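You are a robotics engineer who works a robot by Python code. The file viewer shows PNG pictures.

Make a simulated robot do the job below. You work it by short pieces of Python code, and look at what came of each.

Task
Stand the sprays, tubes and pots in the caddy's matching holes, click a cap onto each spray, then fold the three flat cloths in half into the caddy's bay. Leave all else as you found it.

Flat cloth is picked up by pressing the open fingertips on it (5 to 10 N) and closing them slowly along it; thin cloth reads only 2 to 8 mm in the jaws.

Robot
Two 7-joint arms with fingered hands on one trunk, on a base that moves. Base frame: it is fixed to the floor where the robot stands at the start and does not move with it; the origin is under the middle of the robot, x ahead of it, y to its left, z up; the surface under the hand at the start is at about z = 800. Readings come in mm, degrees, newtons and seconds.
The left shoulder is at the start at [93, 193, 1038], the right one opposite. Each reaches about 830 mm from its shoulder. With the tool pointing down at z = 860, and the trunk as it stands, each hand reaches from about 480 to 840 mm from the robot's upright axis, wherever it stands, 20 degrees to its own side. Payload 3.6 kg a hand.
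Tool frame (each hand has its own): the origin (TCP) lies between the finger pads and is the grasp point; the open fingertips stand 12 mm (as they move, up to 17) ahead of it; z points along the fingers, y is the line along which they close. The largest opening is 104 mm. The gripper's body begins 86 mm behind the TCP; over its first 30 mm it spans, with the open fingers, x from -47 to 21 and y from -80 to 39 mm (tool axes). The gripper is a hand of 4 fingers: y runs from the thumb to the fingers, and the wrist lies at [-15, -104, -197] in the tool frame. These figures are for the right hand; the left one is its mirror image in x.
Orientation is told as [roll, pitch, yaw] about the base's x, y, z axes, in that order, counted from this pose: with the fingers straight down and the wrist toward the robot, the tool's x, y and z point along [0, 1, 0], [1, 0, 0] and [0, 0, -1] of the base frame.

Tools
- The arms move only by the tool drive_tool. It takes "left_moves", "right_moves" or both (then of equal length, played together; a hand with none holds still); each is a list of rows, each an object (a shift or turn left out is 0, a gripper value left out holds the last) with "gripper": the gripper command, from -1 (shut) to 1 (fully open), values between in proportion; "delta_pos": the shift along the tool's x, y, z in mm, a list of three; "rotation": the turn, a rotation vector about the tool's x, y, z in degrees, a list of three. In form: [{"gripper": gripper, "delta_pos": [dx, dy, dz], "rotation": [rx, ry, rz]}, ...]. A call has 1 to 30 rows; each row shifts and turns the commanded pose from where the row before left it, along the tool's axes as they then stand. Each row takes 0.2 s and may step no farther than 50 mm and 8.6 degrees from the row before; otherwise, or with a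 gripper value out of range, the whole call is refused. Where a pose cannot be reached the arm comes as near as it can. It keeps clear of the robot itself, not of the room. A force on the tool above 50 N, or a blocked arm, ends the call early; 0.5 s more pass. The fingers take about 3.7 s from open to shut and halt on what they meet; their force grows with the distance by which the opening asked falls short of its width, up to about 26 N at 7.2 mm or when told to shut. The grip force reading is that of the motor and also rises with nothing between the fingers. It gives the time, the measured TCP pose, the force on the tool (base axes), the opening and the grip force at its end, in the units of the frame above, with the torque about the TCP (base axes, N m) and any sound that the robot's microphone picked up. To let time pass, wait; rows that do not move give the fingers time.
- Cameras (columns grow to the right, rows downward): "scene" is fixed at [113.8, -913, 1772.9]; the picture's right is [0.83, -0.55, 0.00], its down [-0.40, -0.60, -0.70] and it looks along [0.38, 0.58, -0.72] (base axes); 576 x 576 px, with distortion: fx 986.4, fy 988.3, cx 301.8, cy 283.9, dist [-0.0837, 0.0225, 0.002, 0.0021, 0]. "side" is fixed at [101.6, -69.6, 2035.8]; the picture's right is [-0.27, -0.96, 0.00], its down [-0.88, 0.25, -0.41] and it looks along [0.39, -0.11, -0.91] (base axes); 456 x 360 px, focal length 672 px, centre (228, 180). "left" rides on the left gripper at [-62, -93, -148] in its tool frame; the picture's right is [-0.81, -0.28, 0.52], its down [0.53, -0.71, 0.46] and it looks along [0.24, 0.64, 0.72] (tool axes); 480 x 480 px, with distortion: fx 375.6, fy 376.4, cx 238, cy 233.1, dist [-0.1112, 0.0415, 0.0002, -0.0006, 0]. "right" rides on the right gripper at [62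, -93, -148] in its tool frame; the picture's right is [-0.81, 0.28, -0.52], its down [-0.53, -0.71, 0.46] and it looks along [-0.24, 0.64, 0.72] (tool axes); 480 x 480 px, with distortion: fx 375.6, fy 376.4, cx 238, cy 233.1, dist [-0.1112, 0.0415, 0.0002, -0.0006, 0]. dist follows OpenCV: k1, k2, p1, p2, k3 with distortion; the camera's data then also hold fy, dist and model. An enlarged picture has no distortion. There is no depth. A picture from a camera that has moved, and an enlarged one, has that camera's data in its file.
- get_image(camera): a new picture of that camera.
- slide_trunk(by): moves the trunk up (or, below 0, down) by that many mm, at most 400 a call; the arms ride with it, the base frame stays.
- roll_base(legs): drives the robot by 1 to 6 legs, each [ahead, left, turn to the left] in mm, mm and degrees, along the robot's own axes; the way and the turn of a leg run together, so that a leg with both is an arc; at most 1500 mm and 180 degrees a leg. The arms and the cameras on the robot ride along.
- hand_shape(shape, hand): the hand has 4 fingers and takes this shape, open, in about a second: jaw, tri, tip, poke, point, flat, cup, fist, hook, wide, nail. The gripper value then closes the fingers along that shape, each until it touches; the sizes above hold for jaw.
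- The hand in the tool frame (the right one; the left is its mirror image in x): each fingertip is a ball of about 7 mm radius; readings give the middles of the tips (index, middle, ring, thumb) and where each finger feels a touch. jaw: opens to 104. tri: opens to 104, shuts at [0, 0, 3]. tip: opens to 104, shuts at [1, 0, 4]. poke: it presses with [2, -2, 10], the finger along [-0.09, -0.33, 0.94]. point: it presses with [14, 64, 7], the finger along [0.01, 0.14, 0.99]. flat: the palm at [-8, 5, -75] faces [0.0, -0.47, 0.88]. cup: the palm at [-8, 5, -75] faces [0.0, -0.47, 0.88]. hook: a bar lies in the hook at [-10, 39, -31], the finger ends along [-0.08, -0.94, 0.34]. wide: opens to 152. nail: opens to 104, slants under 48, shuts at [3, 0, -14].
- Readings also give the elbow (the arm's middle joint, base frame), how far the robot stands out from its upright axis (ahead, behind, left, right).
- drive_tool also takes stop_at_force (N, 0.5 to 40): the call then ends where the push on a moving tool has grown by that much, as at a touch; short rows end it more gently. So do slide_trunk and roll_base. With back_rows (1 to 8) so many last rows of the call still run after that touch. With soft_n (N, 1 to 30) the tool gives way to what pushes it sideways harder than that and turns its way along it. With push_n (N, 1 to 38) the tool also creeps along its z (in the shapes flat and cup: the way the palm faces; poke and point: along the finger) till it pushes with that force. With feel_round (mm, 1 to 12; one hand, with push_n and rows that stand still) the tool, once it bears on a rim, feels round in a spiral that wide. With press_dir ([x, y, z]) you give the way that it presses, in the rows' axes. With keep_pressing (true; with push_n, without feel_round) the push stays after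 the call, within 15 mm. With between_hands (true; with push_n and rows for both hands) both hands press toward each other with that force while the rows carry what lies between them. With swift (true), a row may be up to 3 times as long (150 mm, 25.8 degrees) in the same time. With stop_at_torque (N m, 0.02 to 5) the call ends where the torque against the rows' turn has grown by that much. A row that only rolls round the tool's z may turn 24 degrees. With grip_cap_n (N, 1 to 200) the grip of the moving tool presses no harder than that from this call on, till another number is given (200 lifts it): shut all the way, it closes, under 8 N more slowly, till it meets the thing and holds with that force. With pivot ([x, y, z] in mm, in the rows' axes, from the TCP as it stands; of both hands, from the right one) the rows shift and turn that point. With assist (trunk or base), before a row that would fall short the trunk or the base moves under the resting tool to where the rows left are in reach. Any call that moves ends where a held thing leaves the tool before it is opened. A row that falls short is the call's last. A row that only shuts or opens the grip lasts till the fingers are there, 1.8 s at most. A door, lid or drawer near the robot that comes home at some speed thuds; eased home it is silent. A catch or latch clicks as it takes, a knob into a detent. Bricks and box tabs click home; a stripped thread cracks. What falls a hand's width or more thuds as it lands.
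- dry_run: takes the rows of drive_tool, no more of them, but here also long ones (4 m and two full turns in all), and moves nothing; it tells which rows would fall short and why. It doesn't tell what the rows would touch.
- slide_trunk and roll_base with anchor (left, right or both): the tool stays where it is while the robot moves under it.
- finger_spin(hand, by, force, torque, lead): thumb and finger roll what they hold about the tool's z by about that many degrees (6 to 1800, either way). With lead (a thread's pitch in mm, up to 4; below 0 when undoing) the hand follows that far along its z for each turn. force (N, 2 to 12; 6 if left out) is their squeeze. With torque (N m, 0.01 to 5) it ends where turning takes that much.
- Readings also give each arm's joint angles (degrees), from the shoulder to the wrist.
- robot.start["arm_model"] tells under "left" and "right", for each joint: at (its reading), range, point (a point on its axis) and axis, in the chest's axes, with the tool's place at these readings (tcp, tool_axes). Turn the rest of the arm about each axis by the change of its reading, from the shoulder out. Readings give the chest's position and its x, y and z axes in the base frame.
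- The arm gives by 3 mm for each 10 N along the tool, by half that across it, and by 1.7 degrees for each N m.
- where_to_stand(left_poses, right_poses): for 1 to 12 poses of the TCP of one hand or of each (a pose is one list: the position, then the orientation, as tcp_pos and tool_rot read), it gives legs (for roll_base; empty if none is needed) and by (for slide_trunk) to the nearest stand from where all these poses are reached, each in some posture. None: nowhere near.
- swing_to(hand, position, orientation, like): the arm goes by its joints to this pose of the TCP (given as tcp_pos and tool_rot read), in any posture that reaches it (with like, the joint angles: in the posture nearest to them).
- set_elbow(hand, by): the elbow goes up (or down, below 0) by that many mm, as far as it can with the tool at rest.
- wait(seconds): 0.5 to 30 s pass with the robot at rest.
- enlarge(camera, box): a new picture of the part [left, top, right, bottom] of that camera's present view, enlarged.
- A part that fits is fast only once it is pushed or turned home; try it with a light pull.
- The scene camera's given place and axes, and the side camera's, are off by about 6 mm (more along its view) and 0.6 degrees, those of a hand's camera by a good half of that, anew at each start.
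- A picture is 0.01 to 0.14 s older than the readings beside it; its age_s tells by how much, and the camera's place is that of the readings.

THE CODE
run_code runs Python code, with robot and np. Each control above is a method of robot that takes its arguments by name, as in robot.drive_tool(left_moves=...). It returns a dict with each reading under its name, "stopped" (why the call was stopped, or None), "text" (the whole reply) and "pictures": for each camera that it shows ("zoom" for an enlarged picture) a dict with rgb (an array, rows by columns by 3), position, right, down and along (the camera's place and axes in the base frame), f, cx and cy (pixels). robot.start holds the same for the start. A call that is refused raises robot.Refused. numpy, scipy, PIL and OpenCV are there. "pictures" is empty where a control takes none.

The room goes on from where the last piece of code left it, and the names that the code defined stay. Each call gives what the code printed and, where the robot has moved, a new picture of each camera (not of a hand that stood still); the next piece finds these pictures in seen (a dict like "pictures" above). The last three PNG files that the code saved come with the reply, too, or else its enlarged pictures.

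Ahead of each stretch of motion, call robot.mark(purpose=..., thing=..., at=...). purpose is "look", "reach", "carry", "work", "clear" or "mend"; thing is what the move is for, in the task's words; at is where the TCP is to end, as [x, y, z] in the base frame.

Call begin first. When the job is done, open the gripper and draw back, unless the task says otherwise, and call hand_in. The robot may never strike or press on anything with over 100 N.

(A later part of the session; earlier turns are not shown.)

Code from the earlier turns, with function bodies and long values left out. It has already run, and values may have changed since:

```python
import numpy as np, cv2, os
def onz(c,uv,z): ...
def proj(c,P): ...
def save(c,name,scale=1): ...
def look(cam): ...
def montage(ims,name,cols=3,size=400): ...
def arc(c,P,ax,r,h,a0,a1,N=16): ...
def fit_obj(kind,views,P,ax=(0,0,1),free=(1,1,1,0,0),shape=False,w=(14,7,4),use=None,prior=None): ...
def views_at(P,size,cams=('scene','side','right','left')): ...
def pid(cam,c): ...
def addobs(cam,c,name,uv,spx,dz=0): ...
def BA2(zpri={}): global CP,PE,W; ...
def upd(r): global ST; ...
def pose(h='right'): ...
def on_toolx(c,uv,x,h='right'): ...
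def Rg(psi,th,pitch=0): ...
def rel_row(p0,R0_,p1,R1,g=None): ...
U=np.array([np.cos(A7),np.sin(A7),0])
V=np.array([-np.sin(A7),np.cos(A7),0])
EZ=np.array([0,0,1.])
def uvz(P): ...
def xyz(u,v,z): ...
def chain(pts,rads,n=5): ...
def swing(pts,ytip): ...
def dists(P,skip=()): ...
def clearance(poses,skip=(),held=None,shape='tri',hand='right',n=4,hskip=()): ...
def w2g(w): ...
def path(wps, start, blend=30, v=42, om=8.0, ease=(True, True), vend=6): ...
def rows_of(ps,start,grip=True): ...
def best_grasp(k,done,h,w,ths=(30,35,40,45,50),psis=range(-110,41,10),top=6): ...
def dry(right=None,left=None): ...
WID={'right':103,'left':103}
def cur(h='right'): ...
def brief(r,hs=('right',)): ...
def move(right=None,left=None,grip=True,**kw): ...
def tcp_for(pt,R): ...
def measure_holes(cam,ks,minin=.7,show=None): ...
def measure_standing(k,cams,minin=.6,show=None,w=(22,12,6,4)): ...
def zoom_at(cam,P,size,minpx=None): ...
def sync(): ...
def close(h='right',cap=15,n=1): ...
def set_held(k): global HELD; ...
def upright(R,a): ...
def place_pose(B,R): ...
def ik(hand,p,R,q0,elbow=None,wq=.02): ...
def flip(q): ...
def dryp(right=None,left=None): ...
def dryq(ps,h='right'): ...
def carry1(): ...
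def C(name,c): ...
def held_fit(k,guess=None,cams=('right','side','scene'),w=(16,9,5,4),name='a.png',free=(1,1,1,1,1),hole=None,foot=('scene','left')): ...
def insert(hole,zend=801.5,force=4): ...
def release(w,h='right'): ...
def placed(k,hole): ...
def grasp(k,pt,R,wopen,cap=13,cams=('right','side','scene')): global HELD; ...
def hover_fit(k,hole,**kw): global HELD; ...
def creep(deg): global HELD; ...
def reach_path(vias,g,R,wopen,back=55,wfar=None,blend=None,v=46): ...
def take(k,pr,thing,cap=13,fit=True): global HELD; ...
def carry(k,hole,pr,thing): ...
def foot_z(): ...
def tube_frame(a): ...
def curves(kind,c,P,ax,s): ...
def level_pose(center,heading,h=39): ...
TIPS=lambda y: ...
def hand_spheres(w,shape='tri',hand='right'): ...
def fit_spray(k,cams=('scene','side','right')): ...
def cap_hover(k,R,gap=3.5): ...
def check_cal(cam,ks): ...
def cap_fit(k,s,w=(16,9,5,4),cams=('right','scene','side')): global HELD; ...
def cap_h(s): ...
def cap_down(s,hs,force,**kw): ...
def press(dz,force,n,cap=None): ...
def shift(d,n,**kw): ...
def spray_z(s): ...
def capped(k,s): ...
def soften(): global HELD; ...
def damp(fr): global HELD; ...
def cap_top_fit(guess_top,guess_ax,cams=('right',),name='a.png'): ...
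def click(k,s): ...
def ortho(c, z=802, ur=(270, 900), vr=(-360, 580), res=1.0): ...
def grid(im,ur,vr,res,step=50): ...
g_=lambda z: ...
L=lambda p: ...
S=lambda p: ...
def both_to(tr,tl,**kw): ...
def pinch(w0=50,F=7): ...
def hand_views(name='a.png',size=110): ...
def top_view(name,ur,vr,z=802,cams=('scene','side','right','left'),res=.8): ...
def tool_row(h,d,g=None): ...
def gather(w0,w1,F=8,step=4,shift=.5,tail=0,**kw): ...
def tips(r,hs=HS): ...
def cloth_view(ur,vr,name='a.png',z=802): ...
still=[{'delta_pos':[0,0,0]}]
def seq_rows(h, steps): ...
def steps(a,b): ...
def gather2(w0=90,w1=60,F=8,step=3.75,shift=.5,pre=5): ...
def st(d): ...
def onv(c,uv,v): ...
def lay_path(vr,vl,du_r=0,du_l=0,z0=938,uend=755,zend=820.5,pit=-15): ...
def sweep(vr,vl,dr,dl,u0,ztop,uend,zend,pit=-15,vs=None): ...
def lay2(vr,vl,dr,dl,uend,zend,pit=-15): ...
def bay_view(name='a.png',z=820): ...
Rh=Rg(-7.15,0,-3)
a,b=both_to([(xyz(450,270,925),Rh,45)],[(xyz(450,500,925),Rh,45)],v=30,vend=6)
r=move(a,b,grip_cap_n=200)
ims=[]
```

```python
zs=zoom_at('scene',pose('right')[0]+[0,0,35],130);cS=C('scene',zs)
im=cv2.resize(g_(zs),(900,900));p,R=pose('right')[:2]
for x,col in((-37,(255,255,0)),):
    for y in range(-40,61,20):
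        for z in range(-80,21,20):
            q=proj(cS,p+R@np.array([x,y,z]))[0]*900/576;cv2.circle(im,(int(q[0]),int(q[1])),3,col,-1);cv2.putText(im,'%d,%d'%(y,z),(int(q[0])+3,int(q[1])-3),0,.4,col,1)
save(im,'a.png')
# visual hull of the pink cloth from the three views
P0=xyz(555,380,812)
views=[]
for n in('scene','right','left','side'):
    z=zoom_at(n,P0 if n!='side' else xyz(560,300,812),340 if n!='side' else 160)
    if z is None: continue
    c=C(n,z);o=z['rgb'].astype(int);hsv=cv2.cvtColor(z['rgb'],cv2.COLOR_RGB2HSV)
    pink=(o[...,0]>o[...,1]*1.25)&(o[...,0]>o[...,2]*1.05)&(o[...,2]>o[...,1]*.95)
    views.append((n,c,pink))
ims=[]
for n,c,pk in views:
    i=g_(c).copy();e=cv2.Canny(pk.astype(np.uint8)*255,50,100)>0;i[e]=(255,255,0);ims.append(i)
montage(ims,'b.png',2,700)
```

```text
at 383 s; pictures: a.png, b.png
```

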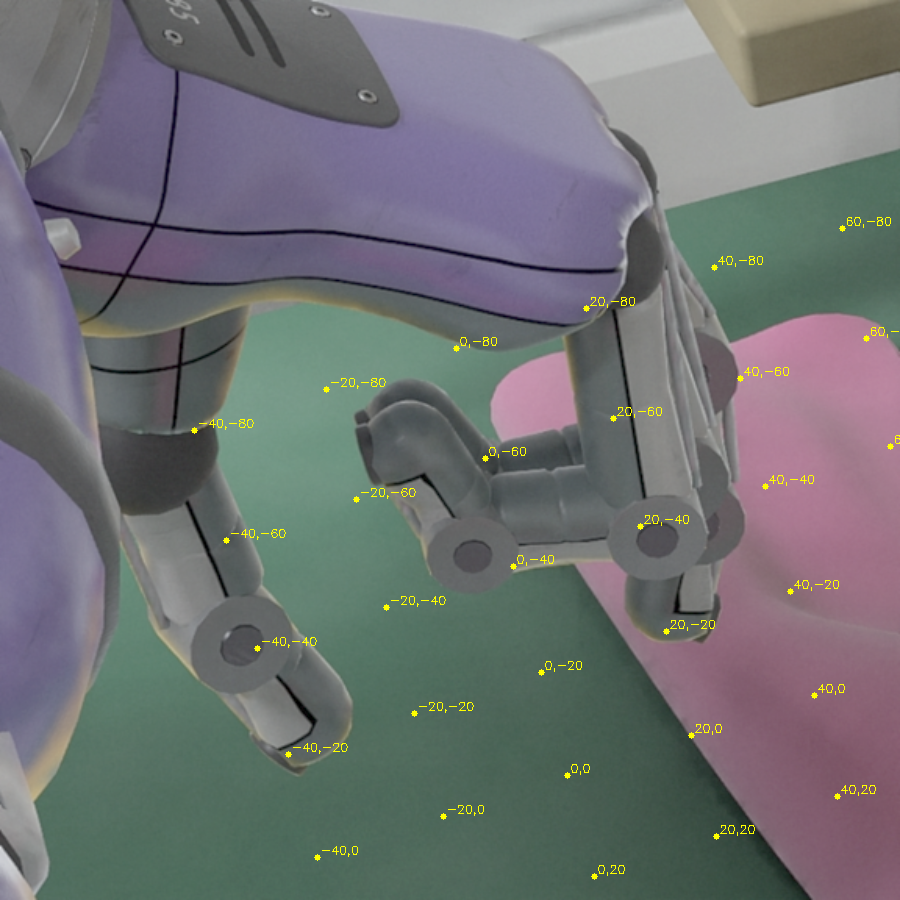

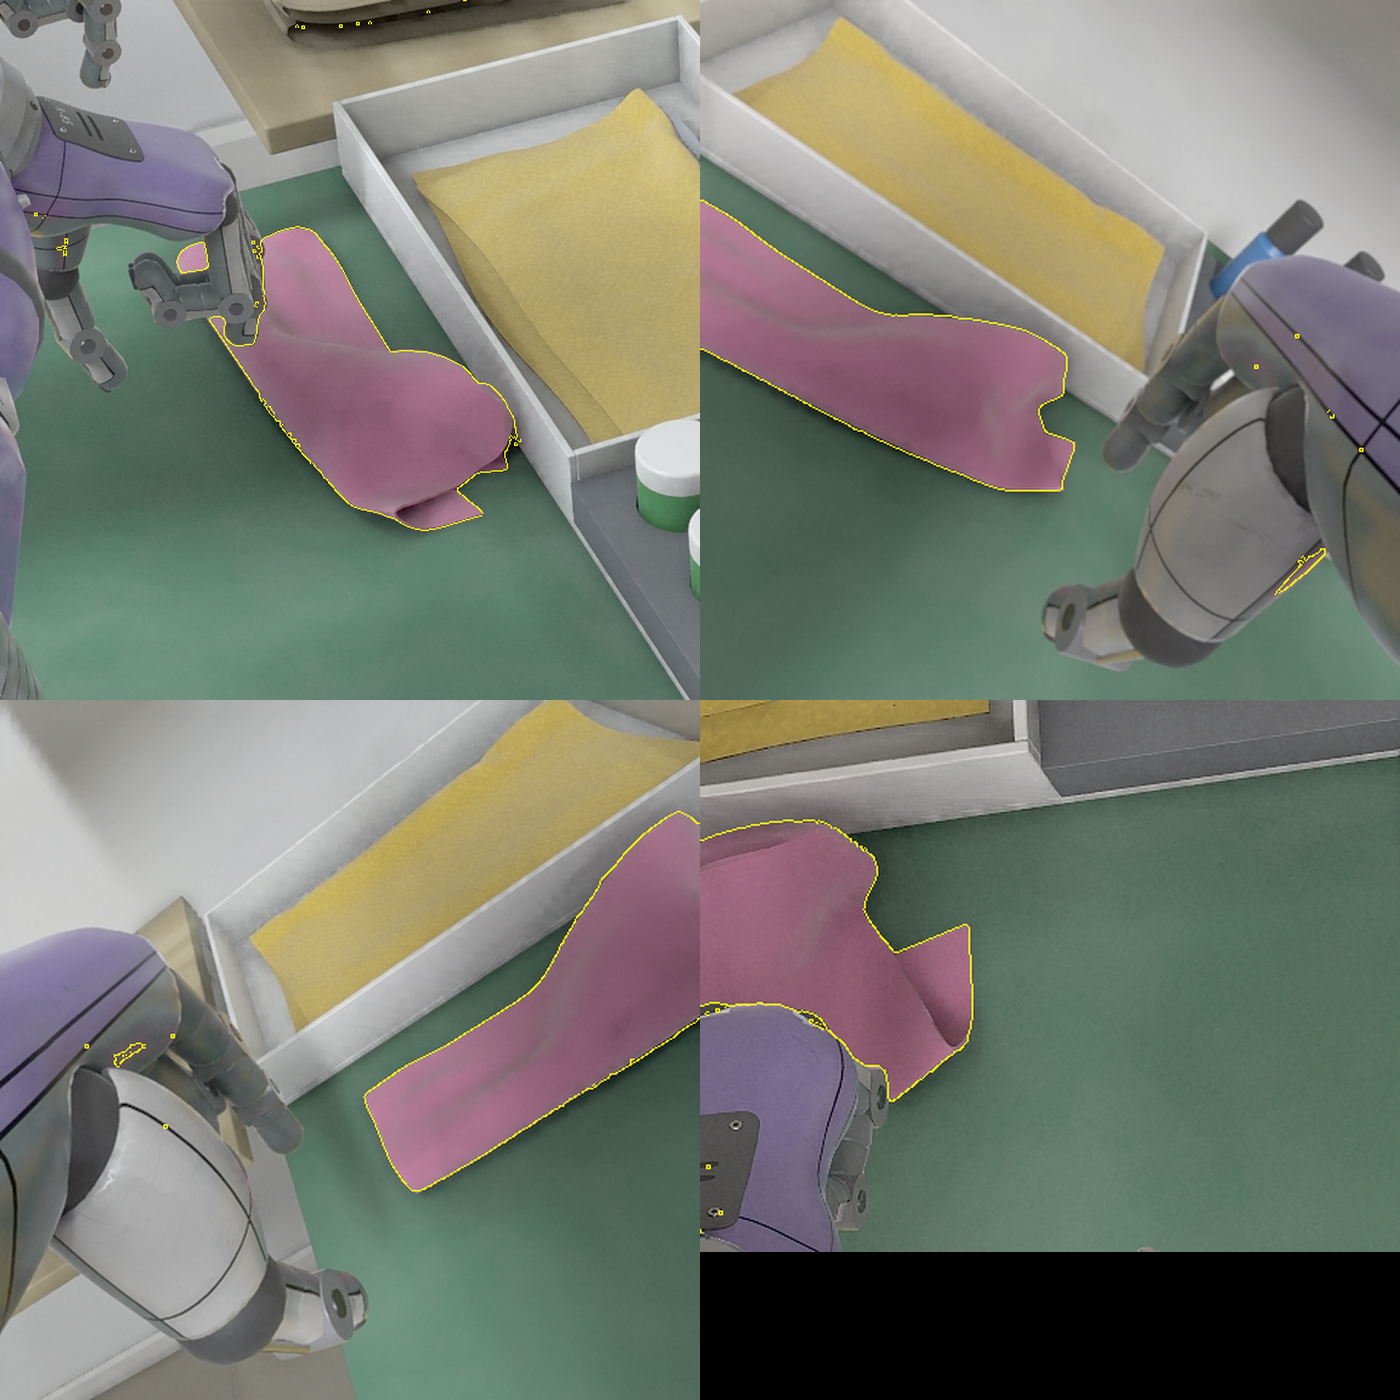

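```python
def carve(v):
    us=np.arange(490,615,.5);zs_=np.arange(865,800.4,-.5);ZZ,UU=np.meshgrid(zs_,us,indexing='ij')
    P=UU.reshape(-1,1)*U+V*v+ZZ.reshape(-1,1)*EZ;ok=np.ones(len(P),bool)
    for n,c,pk in views:
        q=proj(c,P);H,W=pk.shape;ins=(q[:,0]>=0)&(q[:,0]<W-1)&(q[:,1]>=0)&(q[:,1]<H-1)
        o=c['rgb'].astype(int);qi=np.clip(q.astype(int),0,[W-1,H-1]);px=o[qi[:,1],qi[:,0]]
        bg=~pk[qi[:,1],qi[:,0]]
        if n in('scene','side'):
            pu=uvz(onz(c,q[0],802))
            robotpx=(px[:,2]>px[:,1]*1.15)&~pk[qi[:,1],qi[:,0]]
            bg&=~robotpx
            if n=='scene' and v>420: bg&=(UU.ravel()>545)
            if n=='side' and v>300: bg&=False
        if n=='right' and v>440: bg&=False
        ok&=~(ins&bg)
    im=np.zeros(ZZ.shape+(3,),np.uint8);im[ok.reshape(ZZ.shape)]=(220,110,160)
    im=cv2.resize(im,None,fx=2.4,fy=2.4,interpolation=0)
    for u in range(500,615,10): cv2.line(im,(int((u-490)*4.8),0),(int((u-490)*4.8),im.shape[0]),(90,90,90),1);cv2.putText(im,str(u),(int((u-490)*4.8)-12,12),0,.35,(255,255,0),1)
    for z in range(810,865,10): cv2.line(im,(0,int((865-z)*4.8)),(im.shape[1],int((865-z)*4.8)),(90,90,90),1);cv2.putText(im,str(z),(0,int((865-z)*4.8)),0,.35,(255,255,0),1)
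    cv2.putText(im,'v=%d'%v,(250,40),0,.7,(255,255,255),2);return im
ims=[carve(v) for v in(485,470,400,360,345,325,305,290)]
save(np.vstack([np.hstack(ims[i:i+2]) for i in range(0,8,2)]),'a.png')
z=zoom_at('scene',xyz(570,285,815),120);z2=zoom_at('side',xyz(570,285,815),120);z3=zoom_at('right',xyz(570,285,815),120);z4=zoom_at('left',xyz(545,480,810),120)
montage([g_(q) for q in(z,z2,z3,z4)],'b.png',2,640)
```

```text
at 383 s; pictures: a.png, b.png
```

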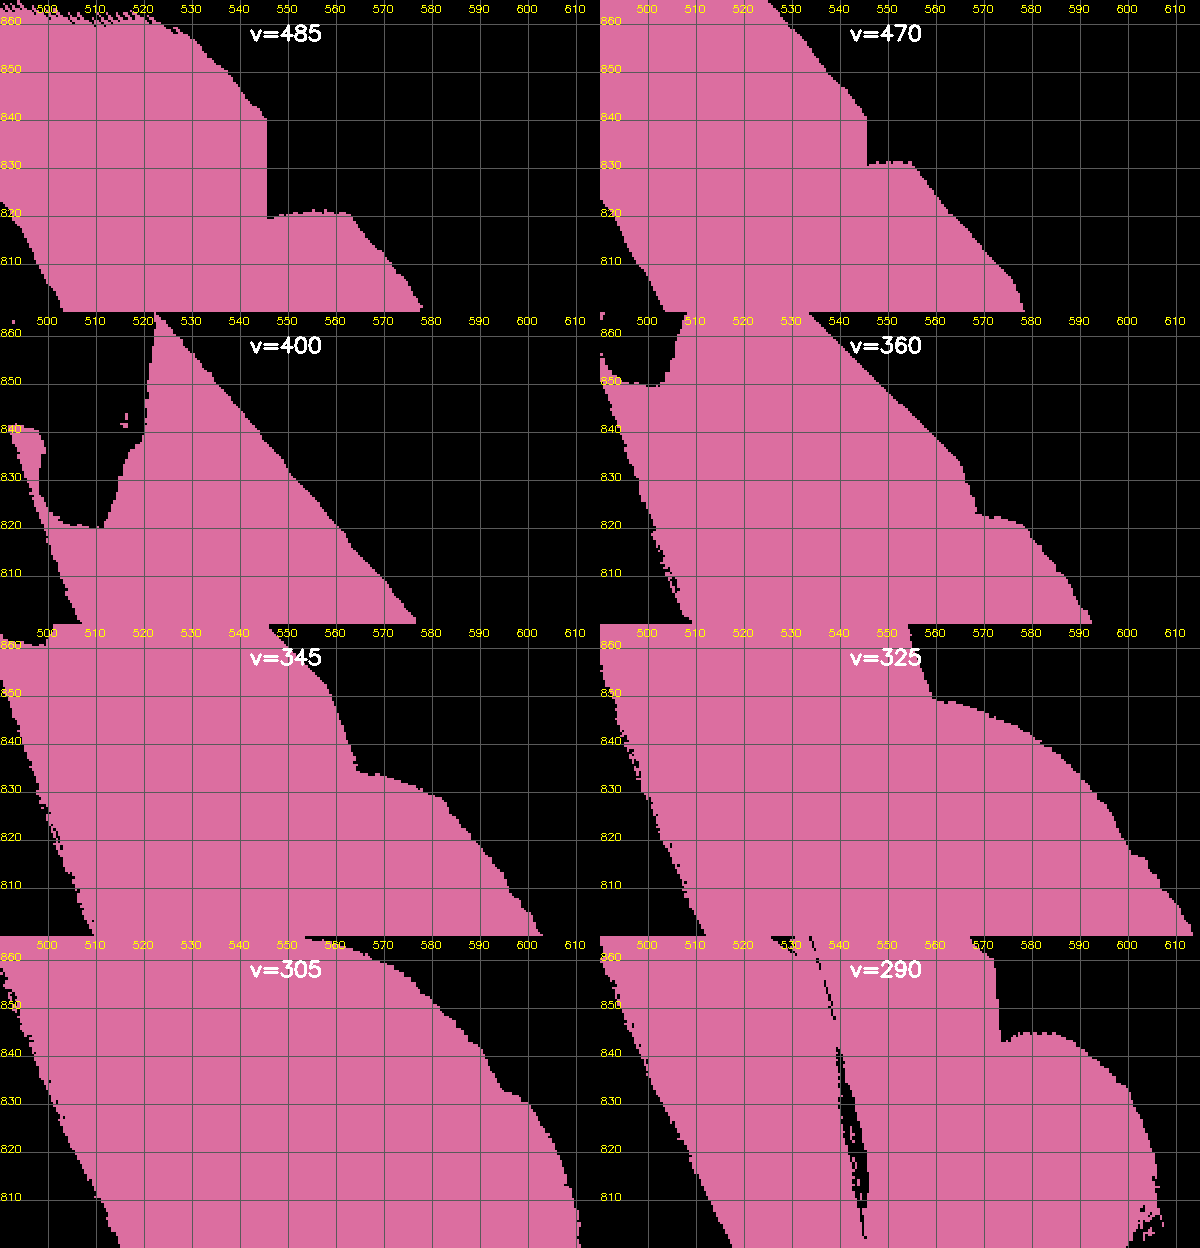

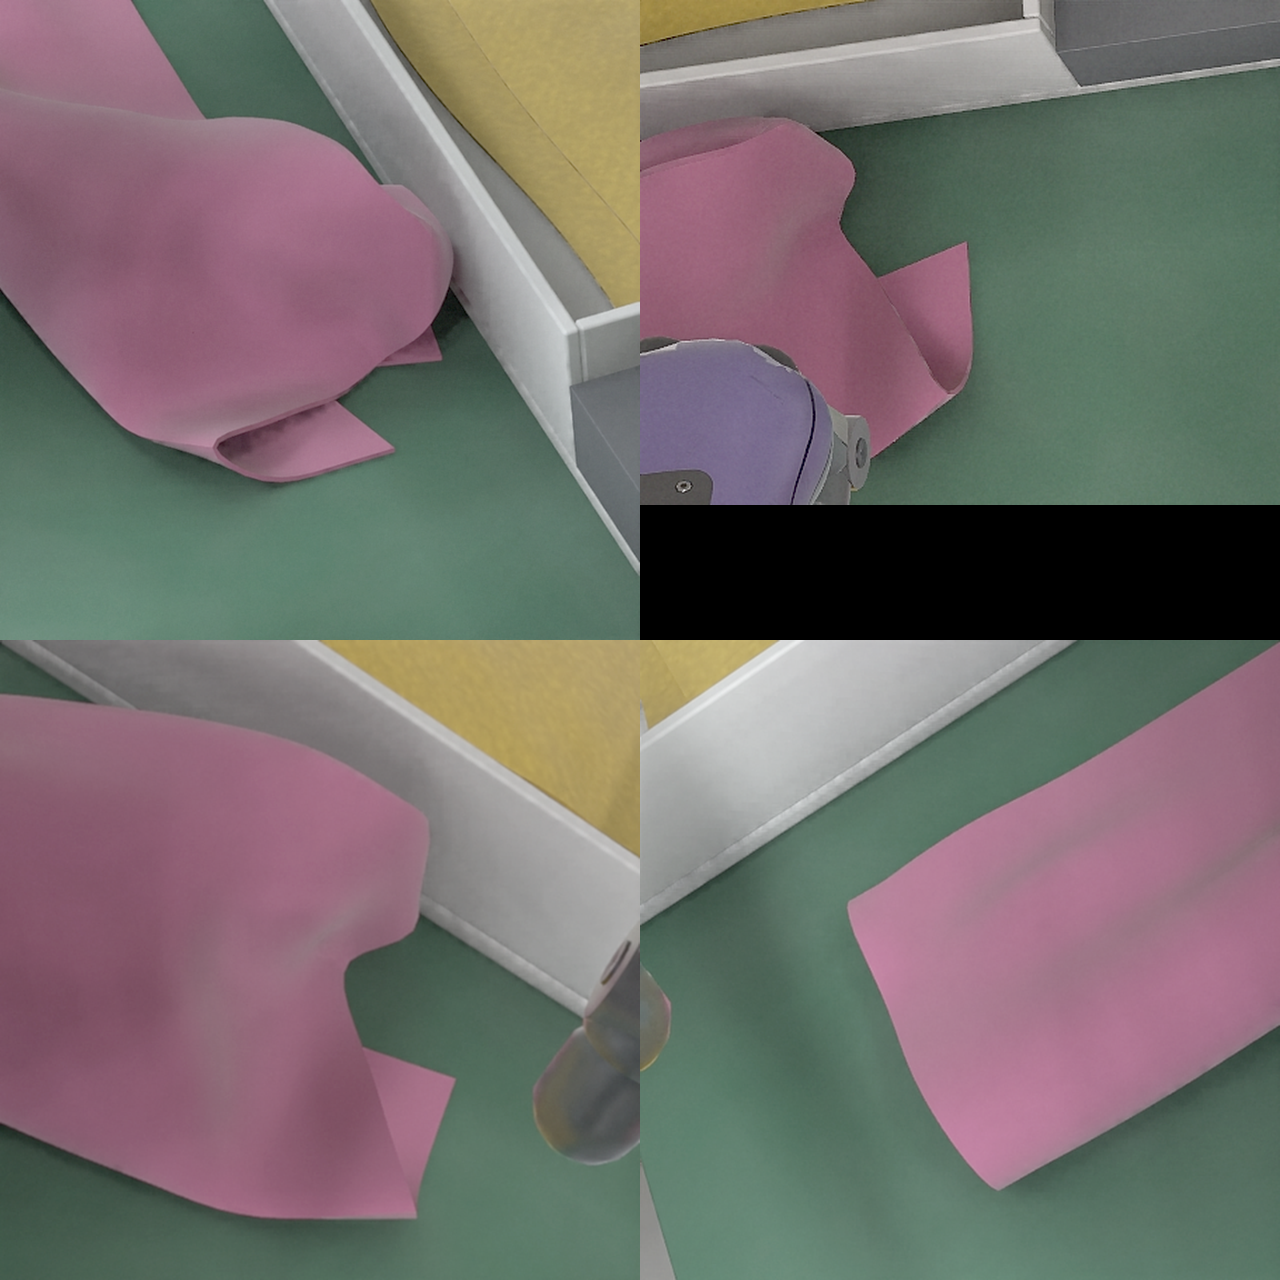

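```python
Rf=Rg(-7.15,0,2)
a,b=both_to([(xyz(505,272,900),Rg(-7.15,0,-2),45),(xyz(510,272,893),Rg(-7.15,0,-2),45)],[(xyz(562,471,880),Rf,21),(xyz(563,470,819),Rf,21)],blend=30,v=24,vend=3)
print(len(a),dryp(a,b))
robot.mark(purpose='mend',thing='pink cloth',at=b[-1][0].tolist())
r=move(a,b);tips(r)
ims=[g_(zoom_at('left',pose('left')[0],100)),g_(zoom_at('scene',pose('left')[0]+[0,0,15],130)),g_(look('right')),g_(look('left'))]
montage(ims,'a.png',2,640)
```

```text
every row is in reach
10 True
t=385.3 stopped=None
 right p=[540.1, 206.0, 892.6] rot=[-0.1, -1.8, -7.3] F=[0.0, -0.3, 0.2] T=[0.03, 0.05, 0.02] w=45.1 gf=0.0 elbow=[286.0, -33.0, 1007.0] q=[114.9, 42.1, -68.5, 115.8, 52.2, -92.1, 66.3]
 left p=[617.5, 396.6, 818.2] rot=[0.0, 2.0, -7.0] F=[-0.1, -0.1, 0.3] T=[0.03, 0.0, 0.01] w=20.7 gf=0.2 elbow=[394.0, 679.0, 974.0] q=[109.4, 32.7, -72.3, 98.0, 46.8, -83.3, 61.1]
  left joints allow a turn about the tool's z of: [120.0, -110.0]
  right joints allow a turn about the tool's z of: [140.0, -210.0]
right [510.3 271.6 892.6] [[540.4, 271.3, 888.6], [504.1, 262.9, 939.4], [501.6, 246.6, 947.4], [479.9, 271.1, 888.8]]
left [563.3 470.4 818.2] [[580.4, 470.4, 813.5], [560.8, 478.9, 866.1], [558.6, 495.9, 873.0], [544.7, 470.3, 816.6]]
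at 385 s; pictures: scene, right, left, side, a.png
```

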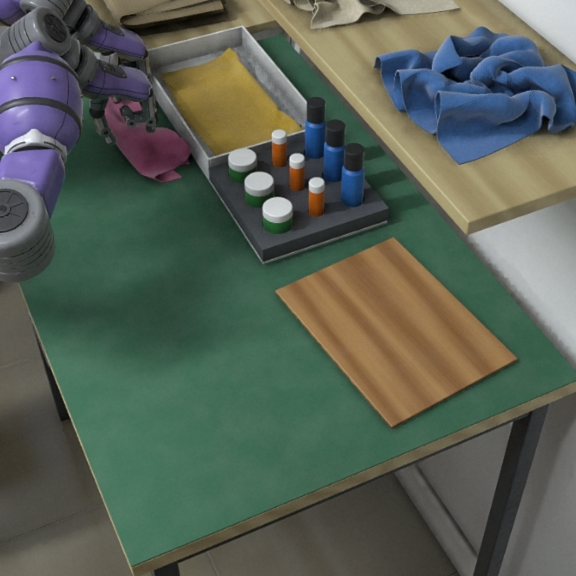

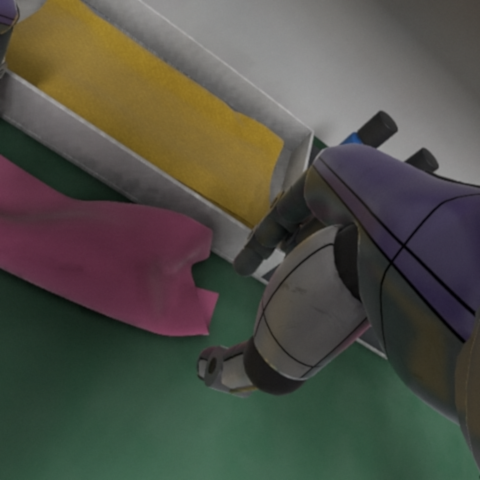

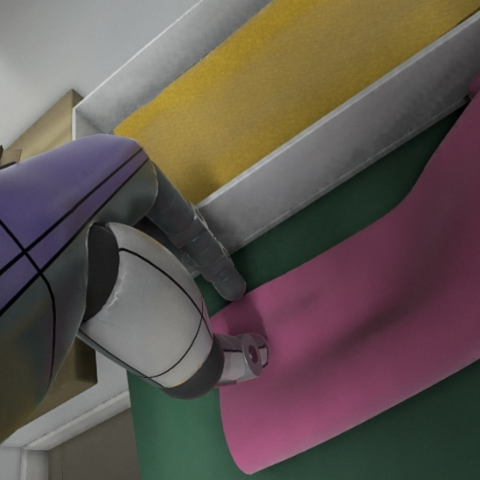

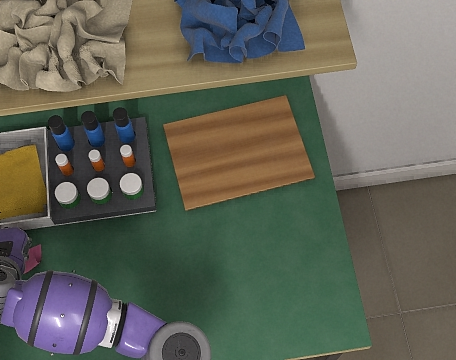

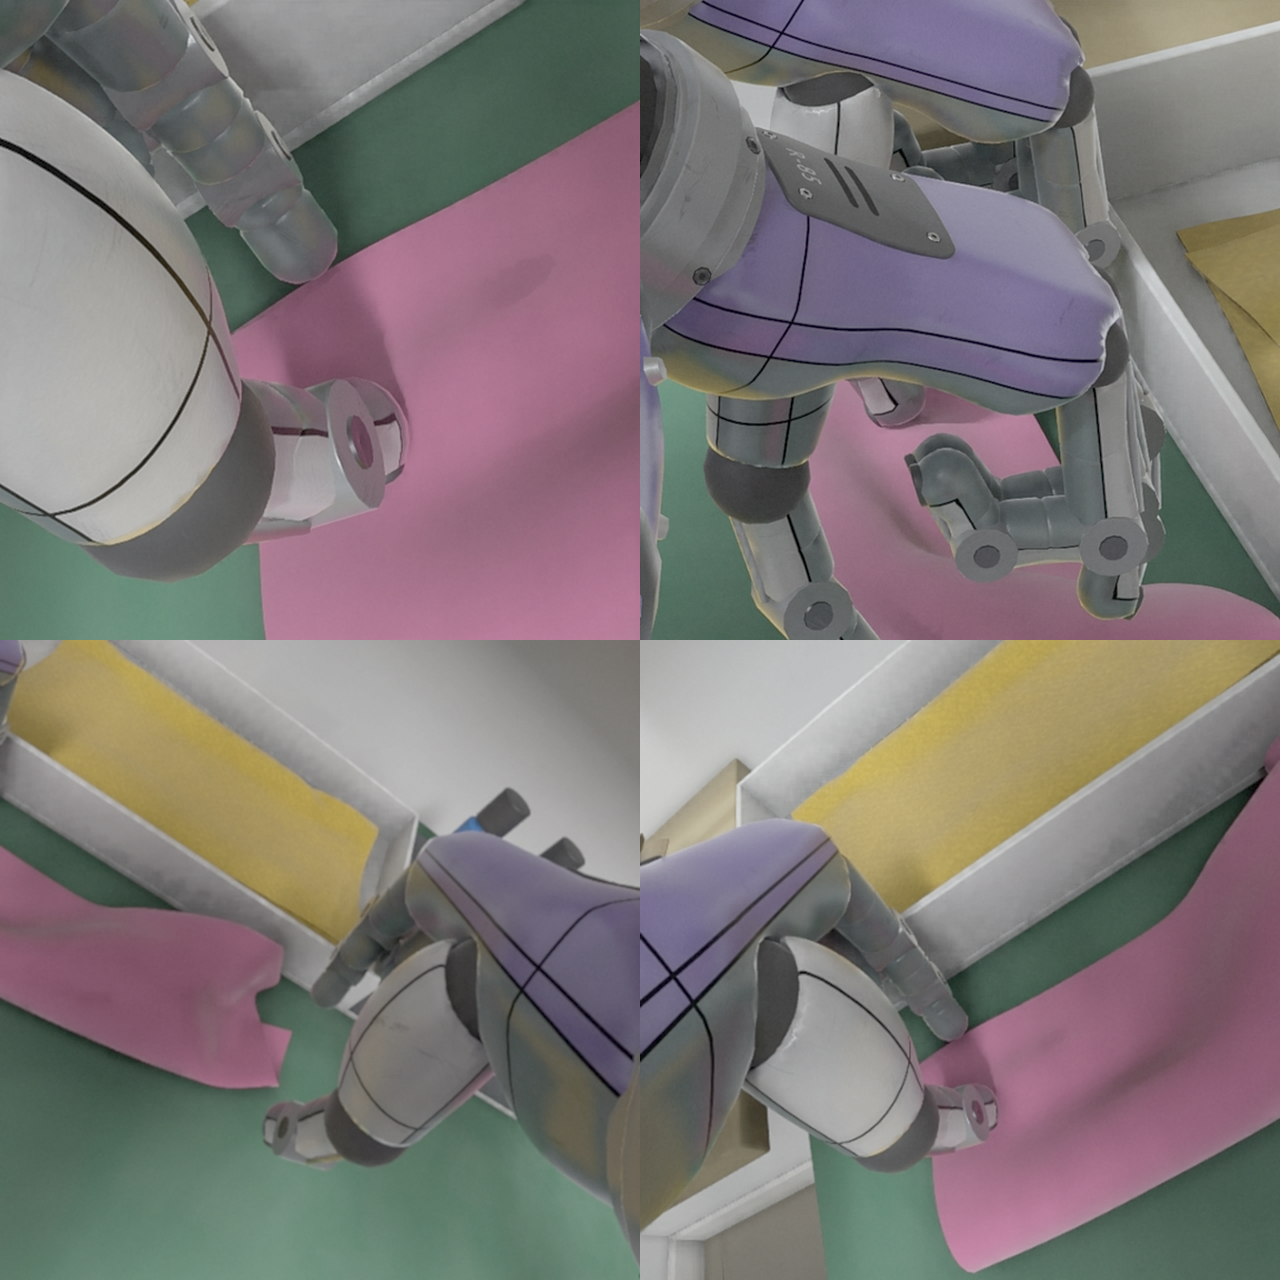

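```python
robot.mark(purpose='mend',thing='pink cloth',at=xyz(562,470,812).tolist())
rows=[{'delta_pos':[0,0,3]},{'delta_pos':[0,0,2]}]+still*4+[{'gripper':-1,'delta_pos':[0,-.6,.3]}]*5
r=upd(robot.drive_tool(left_moves=rows,push_n=6,grip_cap_n=7.5));brief(r,('left',));tips(r,('left',))
ims=[g_(zoom_at('left',pose('left')[0],100)),g_(zoom_at('scene',pose('left')[0]+[0,0,15],130)),g_(look('right')),g_(look('left'))]
montage(ims,'a.png',2,640)
```

```text
t=389.2 stopped=None
 left p=[613.9, 395.7, 813.7] rot=[-0.1, 2.0, -7.0] F=[0.0, -0.8, 4.9] T=[0.04, 0.06, 0.01] w=0.0 gf=7.7 elbow=[393.0, 680.0, 970.0] q=[108.7, 32.9, -72.3, 98.8, 46.2, -83.2, 61.7]
  left joints allow a turn about the tool's z of: [120.0, -110.0]
left [559.9 469.  813.7] [[556.9, 466.2, 811.4], [558.9, 477.4, 871.6], [557.1, 494.0, 879.7], [547.5, 469.8, 811.2]]
at 389 s; pictures: scene, left, side, a.png
```

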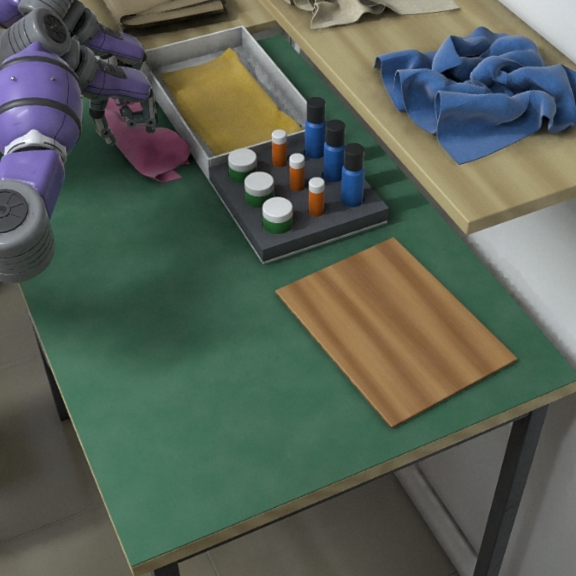

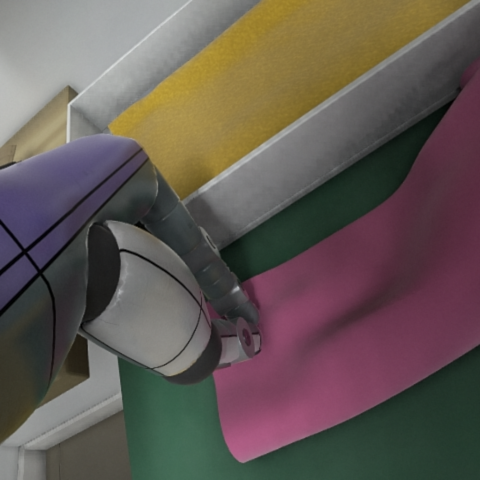

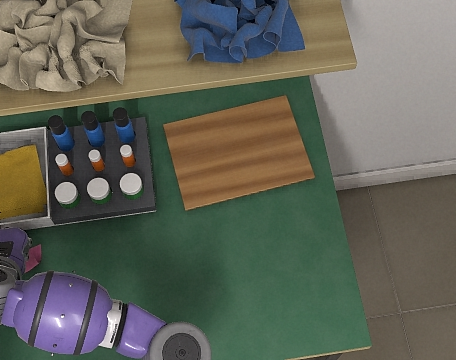

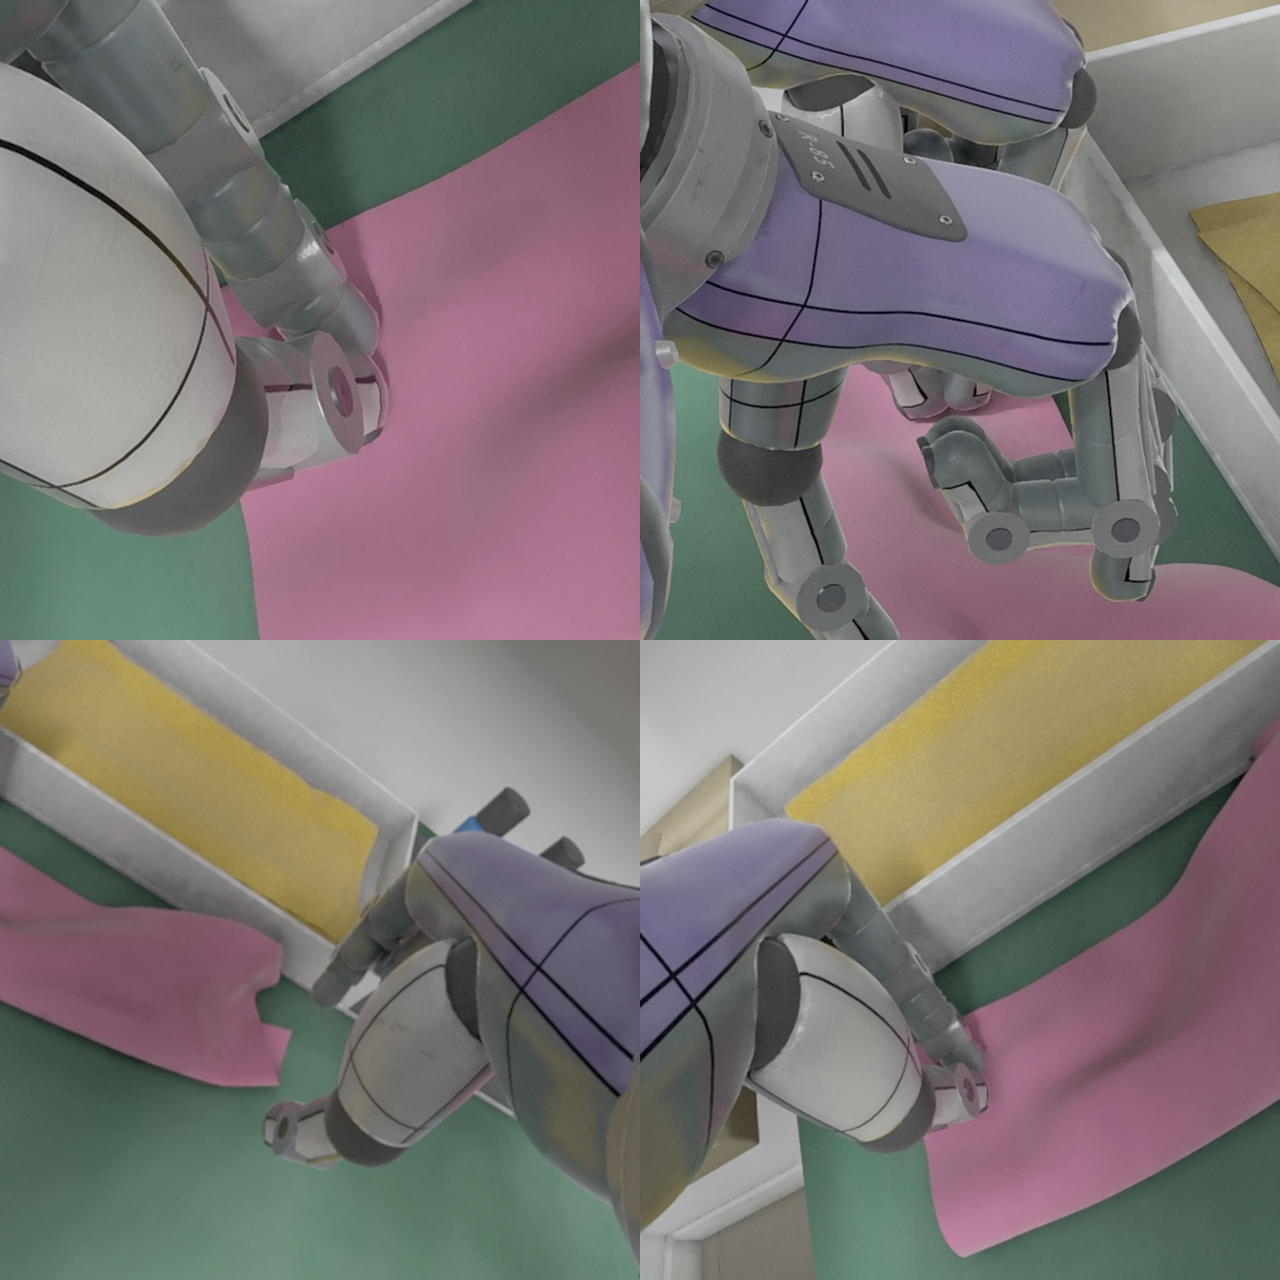

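```python
robot.mark(purpose='mend',thing='pink cloth',at=xyz(535,469,813).tolist())
pre=look('left');preC=C('left',pre)
rows=still*2+[tool_row('left',-U*5)]*5
r=upd(robot.drive_tool(left_moves=rows,push_n=7));brief(r,('left',));tips(r,('left',))
ur,vr=(440,620),(330,530)
ims=[grid(ortho(preC,808,ur,vr,.35),ur,vr,.35),grid(ortho(C('left',look('left')),808,ur,vr,.35),ur,vr,.35),g_(zoom_at('scene',xyz(540,400,810),260)),g_(look('right'))]
montage(ims,'a.png',2,640)
```

```text
t=391.0 stopped=None
 left p=[590.9, 399.1, 813.2] rot=[-0.2, 1.6, -7.0] F=[2.4, -0.5, 6.6] T=[0.0, -0.01, 0.02] w=0.0 gf=7.8 elbow=[387.0, 691.0, 966.0] q=[107.4, 35.1, -72.0, 105.2, 45.1, -85.6, 64.8]
  left joints allow a turn about the tool's z of: [140.0, -130.0]
left [536.6 469.5 813.2] [[535.1, 463.9, 809.8], [536.1, 478.3, 872.6], [533.4, 494.7, 879.1], [528.5, 470.5, 811.9]]
at 391 s; pictures: scene, left, side, a.png
```

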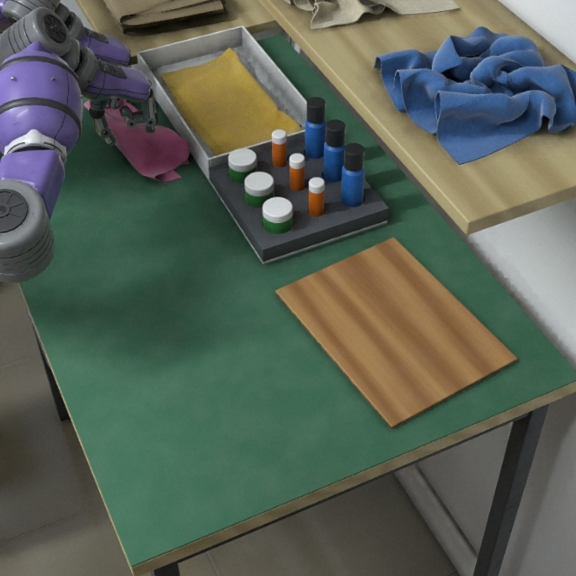

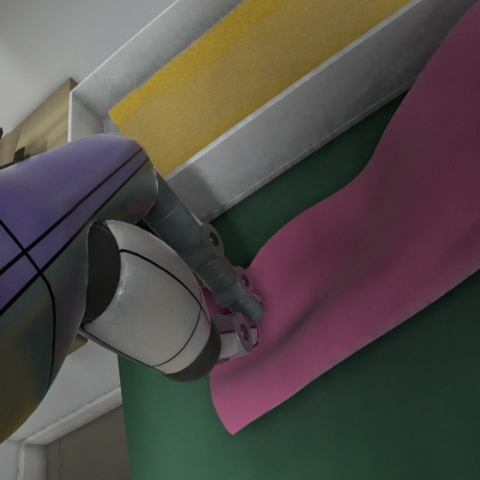

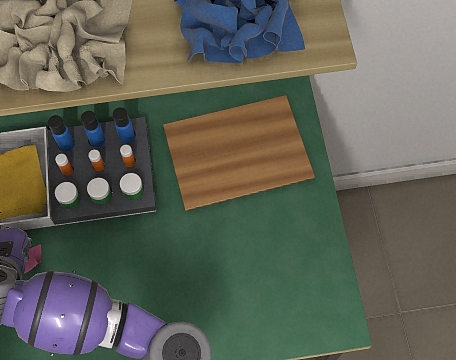

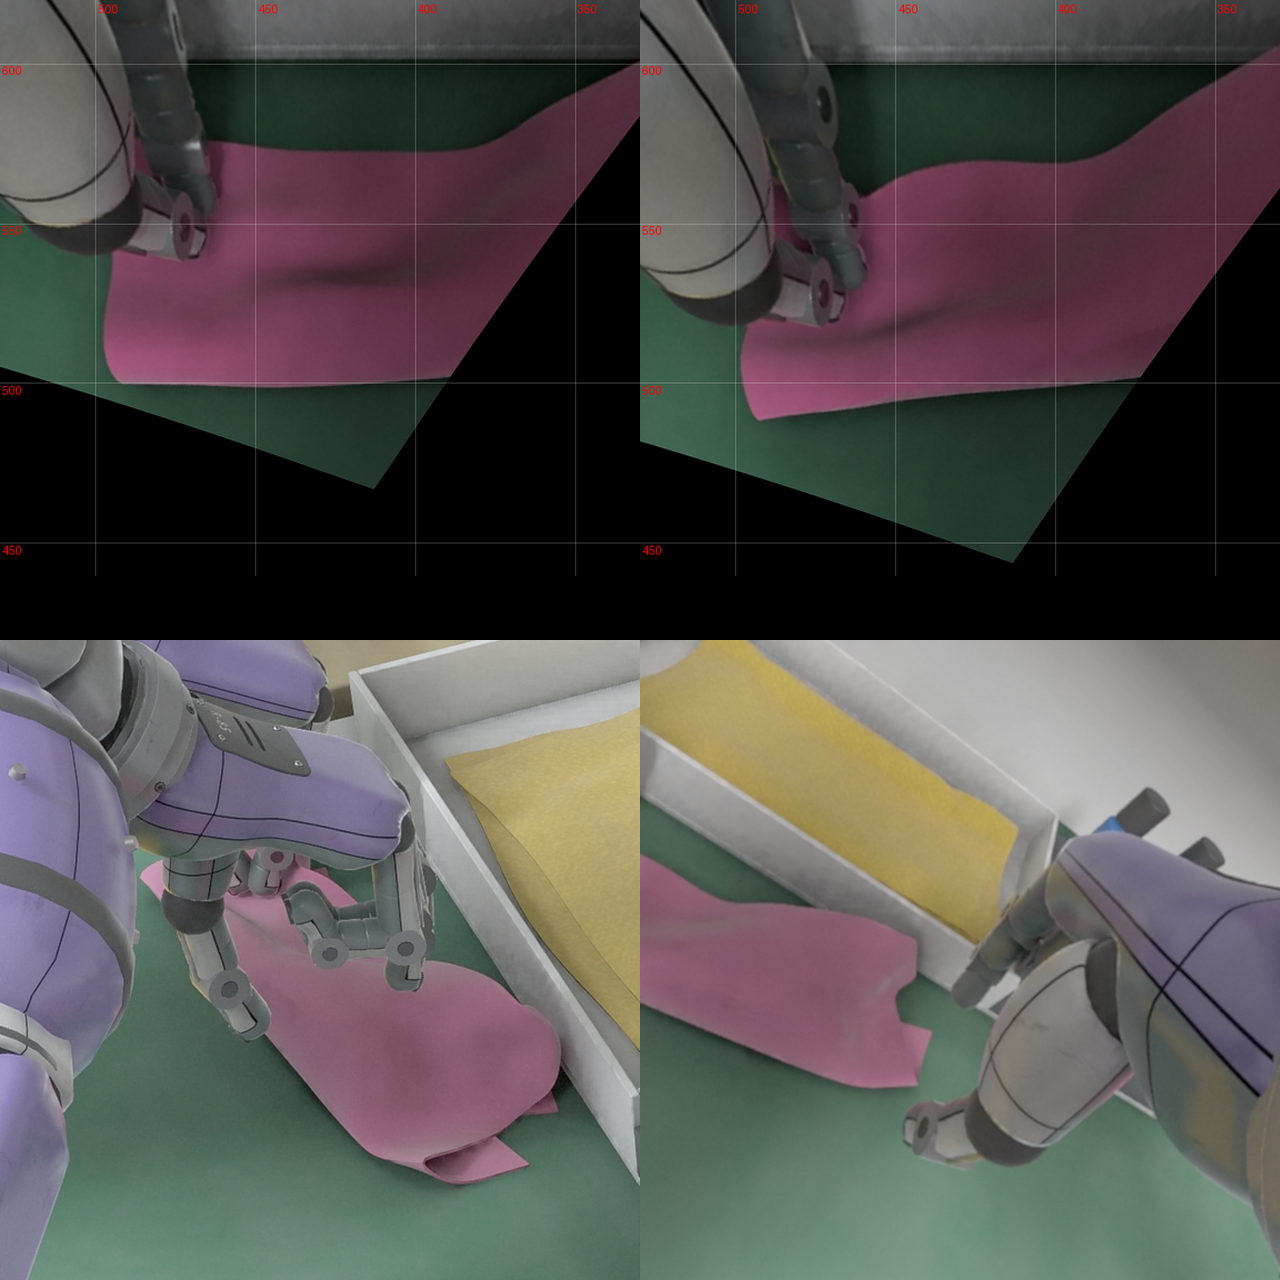

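```python
zs=zoom_at('scene',xyz(550,475,808),110);cS=C('scene',zs)
im=cv2.resize(g_(zs),(800,800))
for u in range(520,600,20):
    for v in(440,470,500):
        q=proj(cS,xyz(u,v,802))[0]*800/576;cv2.circle(im,(int(q[0]),int(q[1])),2,(255,255,0),-1);cv2.putText(im,'%d,%d'%(u,v),(int(q[0])+3,int(q[1])-3),0,.4,(255,255,0),1)
montage([im,g_(zoom_at('left',xyz(555,470,808),80))],'a.png',2,750)
```

```text
at 391 s; pictures: a.png
```

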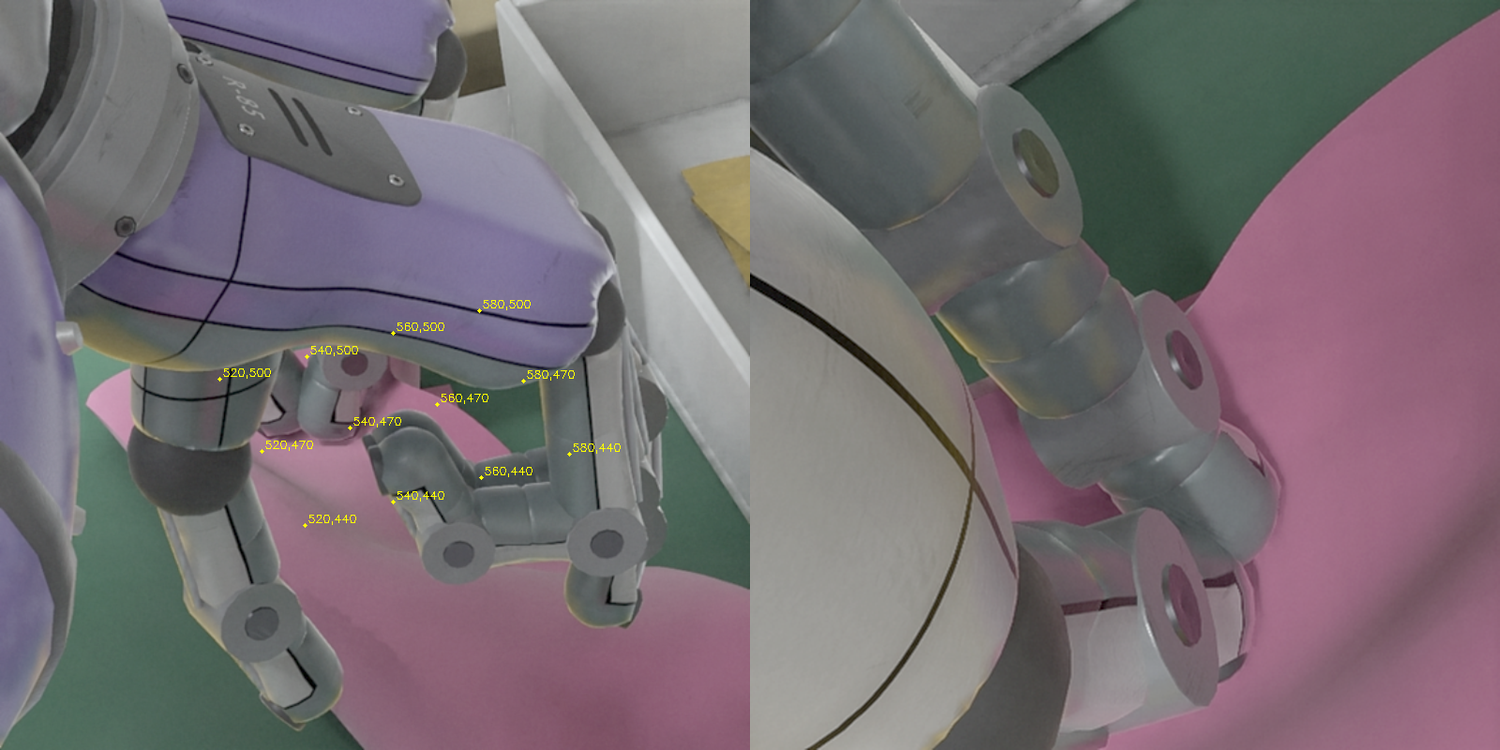

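```python
Rf=Rg(-7.15,0,7)
WID['left']=0
a,b=both_to([(xyz(545,285,880),Rg(-7.15,0,-2),30),(xyz(560,290,862),Rg(-7.15,0,-2),28)],[(xyz(538,470,830),Rg(-7.15,0,3),6),(xyz(548,473,832),Rf,30)],blend=6,v=9,vend=3)
print(len(a),dryp(a,b))
robot.mark(purpose='mend',thing='pink cloth',at=b[-1][0].tolist())
r=move(a,b);tips(r)
ur,vr=(450,620),(230,520)
ims=[grid(ortho(C(n,look(n)),808,ur,vr,.45),ur,vr,.45) for n in('left','right')]+[g_(zoom_at('scene',xyz(540,400,810),290)),g_(zoom_at('left',xyz(550,460,808),130))]
montage(ims,'a.png',2,680)
```

```text
every row is in reach
9 True
t=393.2 stopped=None
 right p=[592.3, 217.8, 862.0] rot=[0.0, -1.6, -6.9] F=[0.0, 0.0, 0.0] T=[-0.01, 0.02, 0.0] w=27.7 gf=0.1 elbow=[307.0, -6.0, 992.0] q=[112.7, 35.6, -70.5, 103.0, 47.7, -85.7, 61.6]
 left p=[601.8, 402.0, 828.0] rot=[0.2, 7.4, -6.9] F=[-0.4, -0.3, 0.3] T=[0.04, -0.04, 0.02] w=28.3 gf=0.1 elbow=[396.0, 678.0, 978.0] q=[110.2, 32.5, -69.9, 97.6, 52.4, -88.2, 58.9]
  left joints allow a turn about the tool's z of: [120.0, -110.0]
  right joints allow a turn about the tool's z of: [130.0, -130.0]
right [560.6 289.8 862. ] [[582.8, 290.0, 858.6], [555.3, 281.2, 909.2], [552.5, 263.8, 917.4], [537.6, 289.8, 858.2]]
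left [547.1 473.8 828. ] [[568.4, 474.1, 820.8], [549.6, 482.0, 874.8], [547.4, 498.1, 884.1], [523.1, 474.3, 827.6]]
at 393 s; pictures: scene, right, left, side, a.png
```

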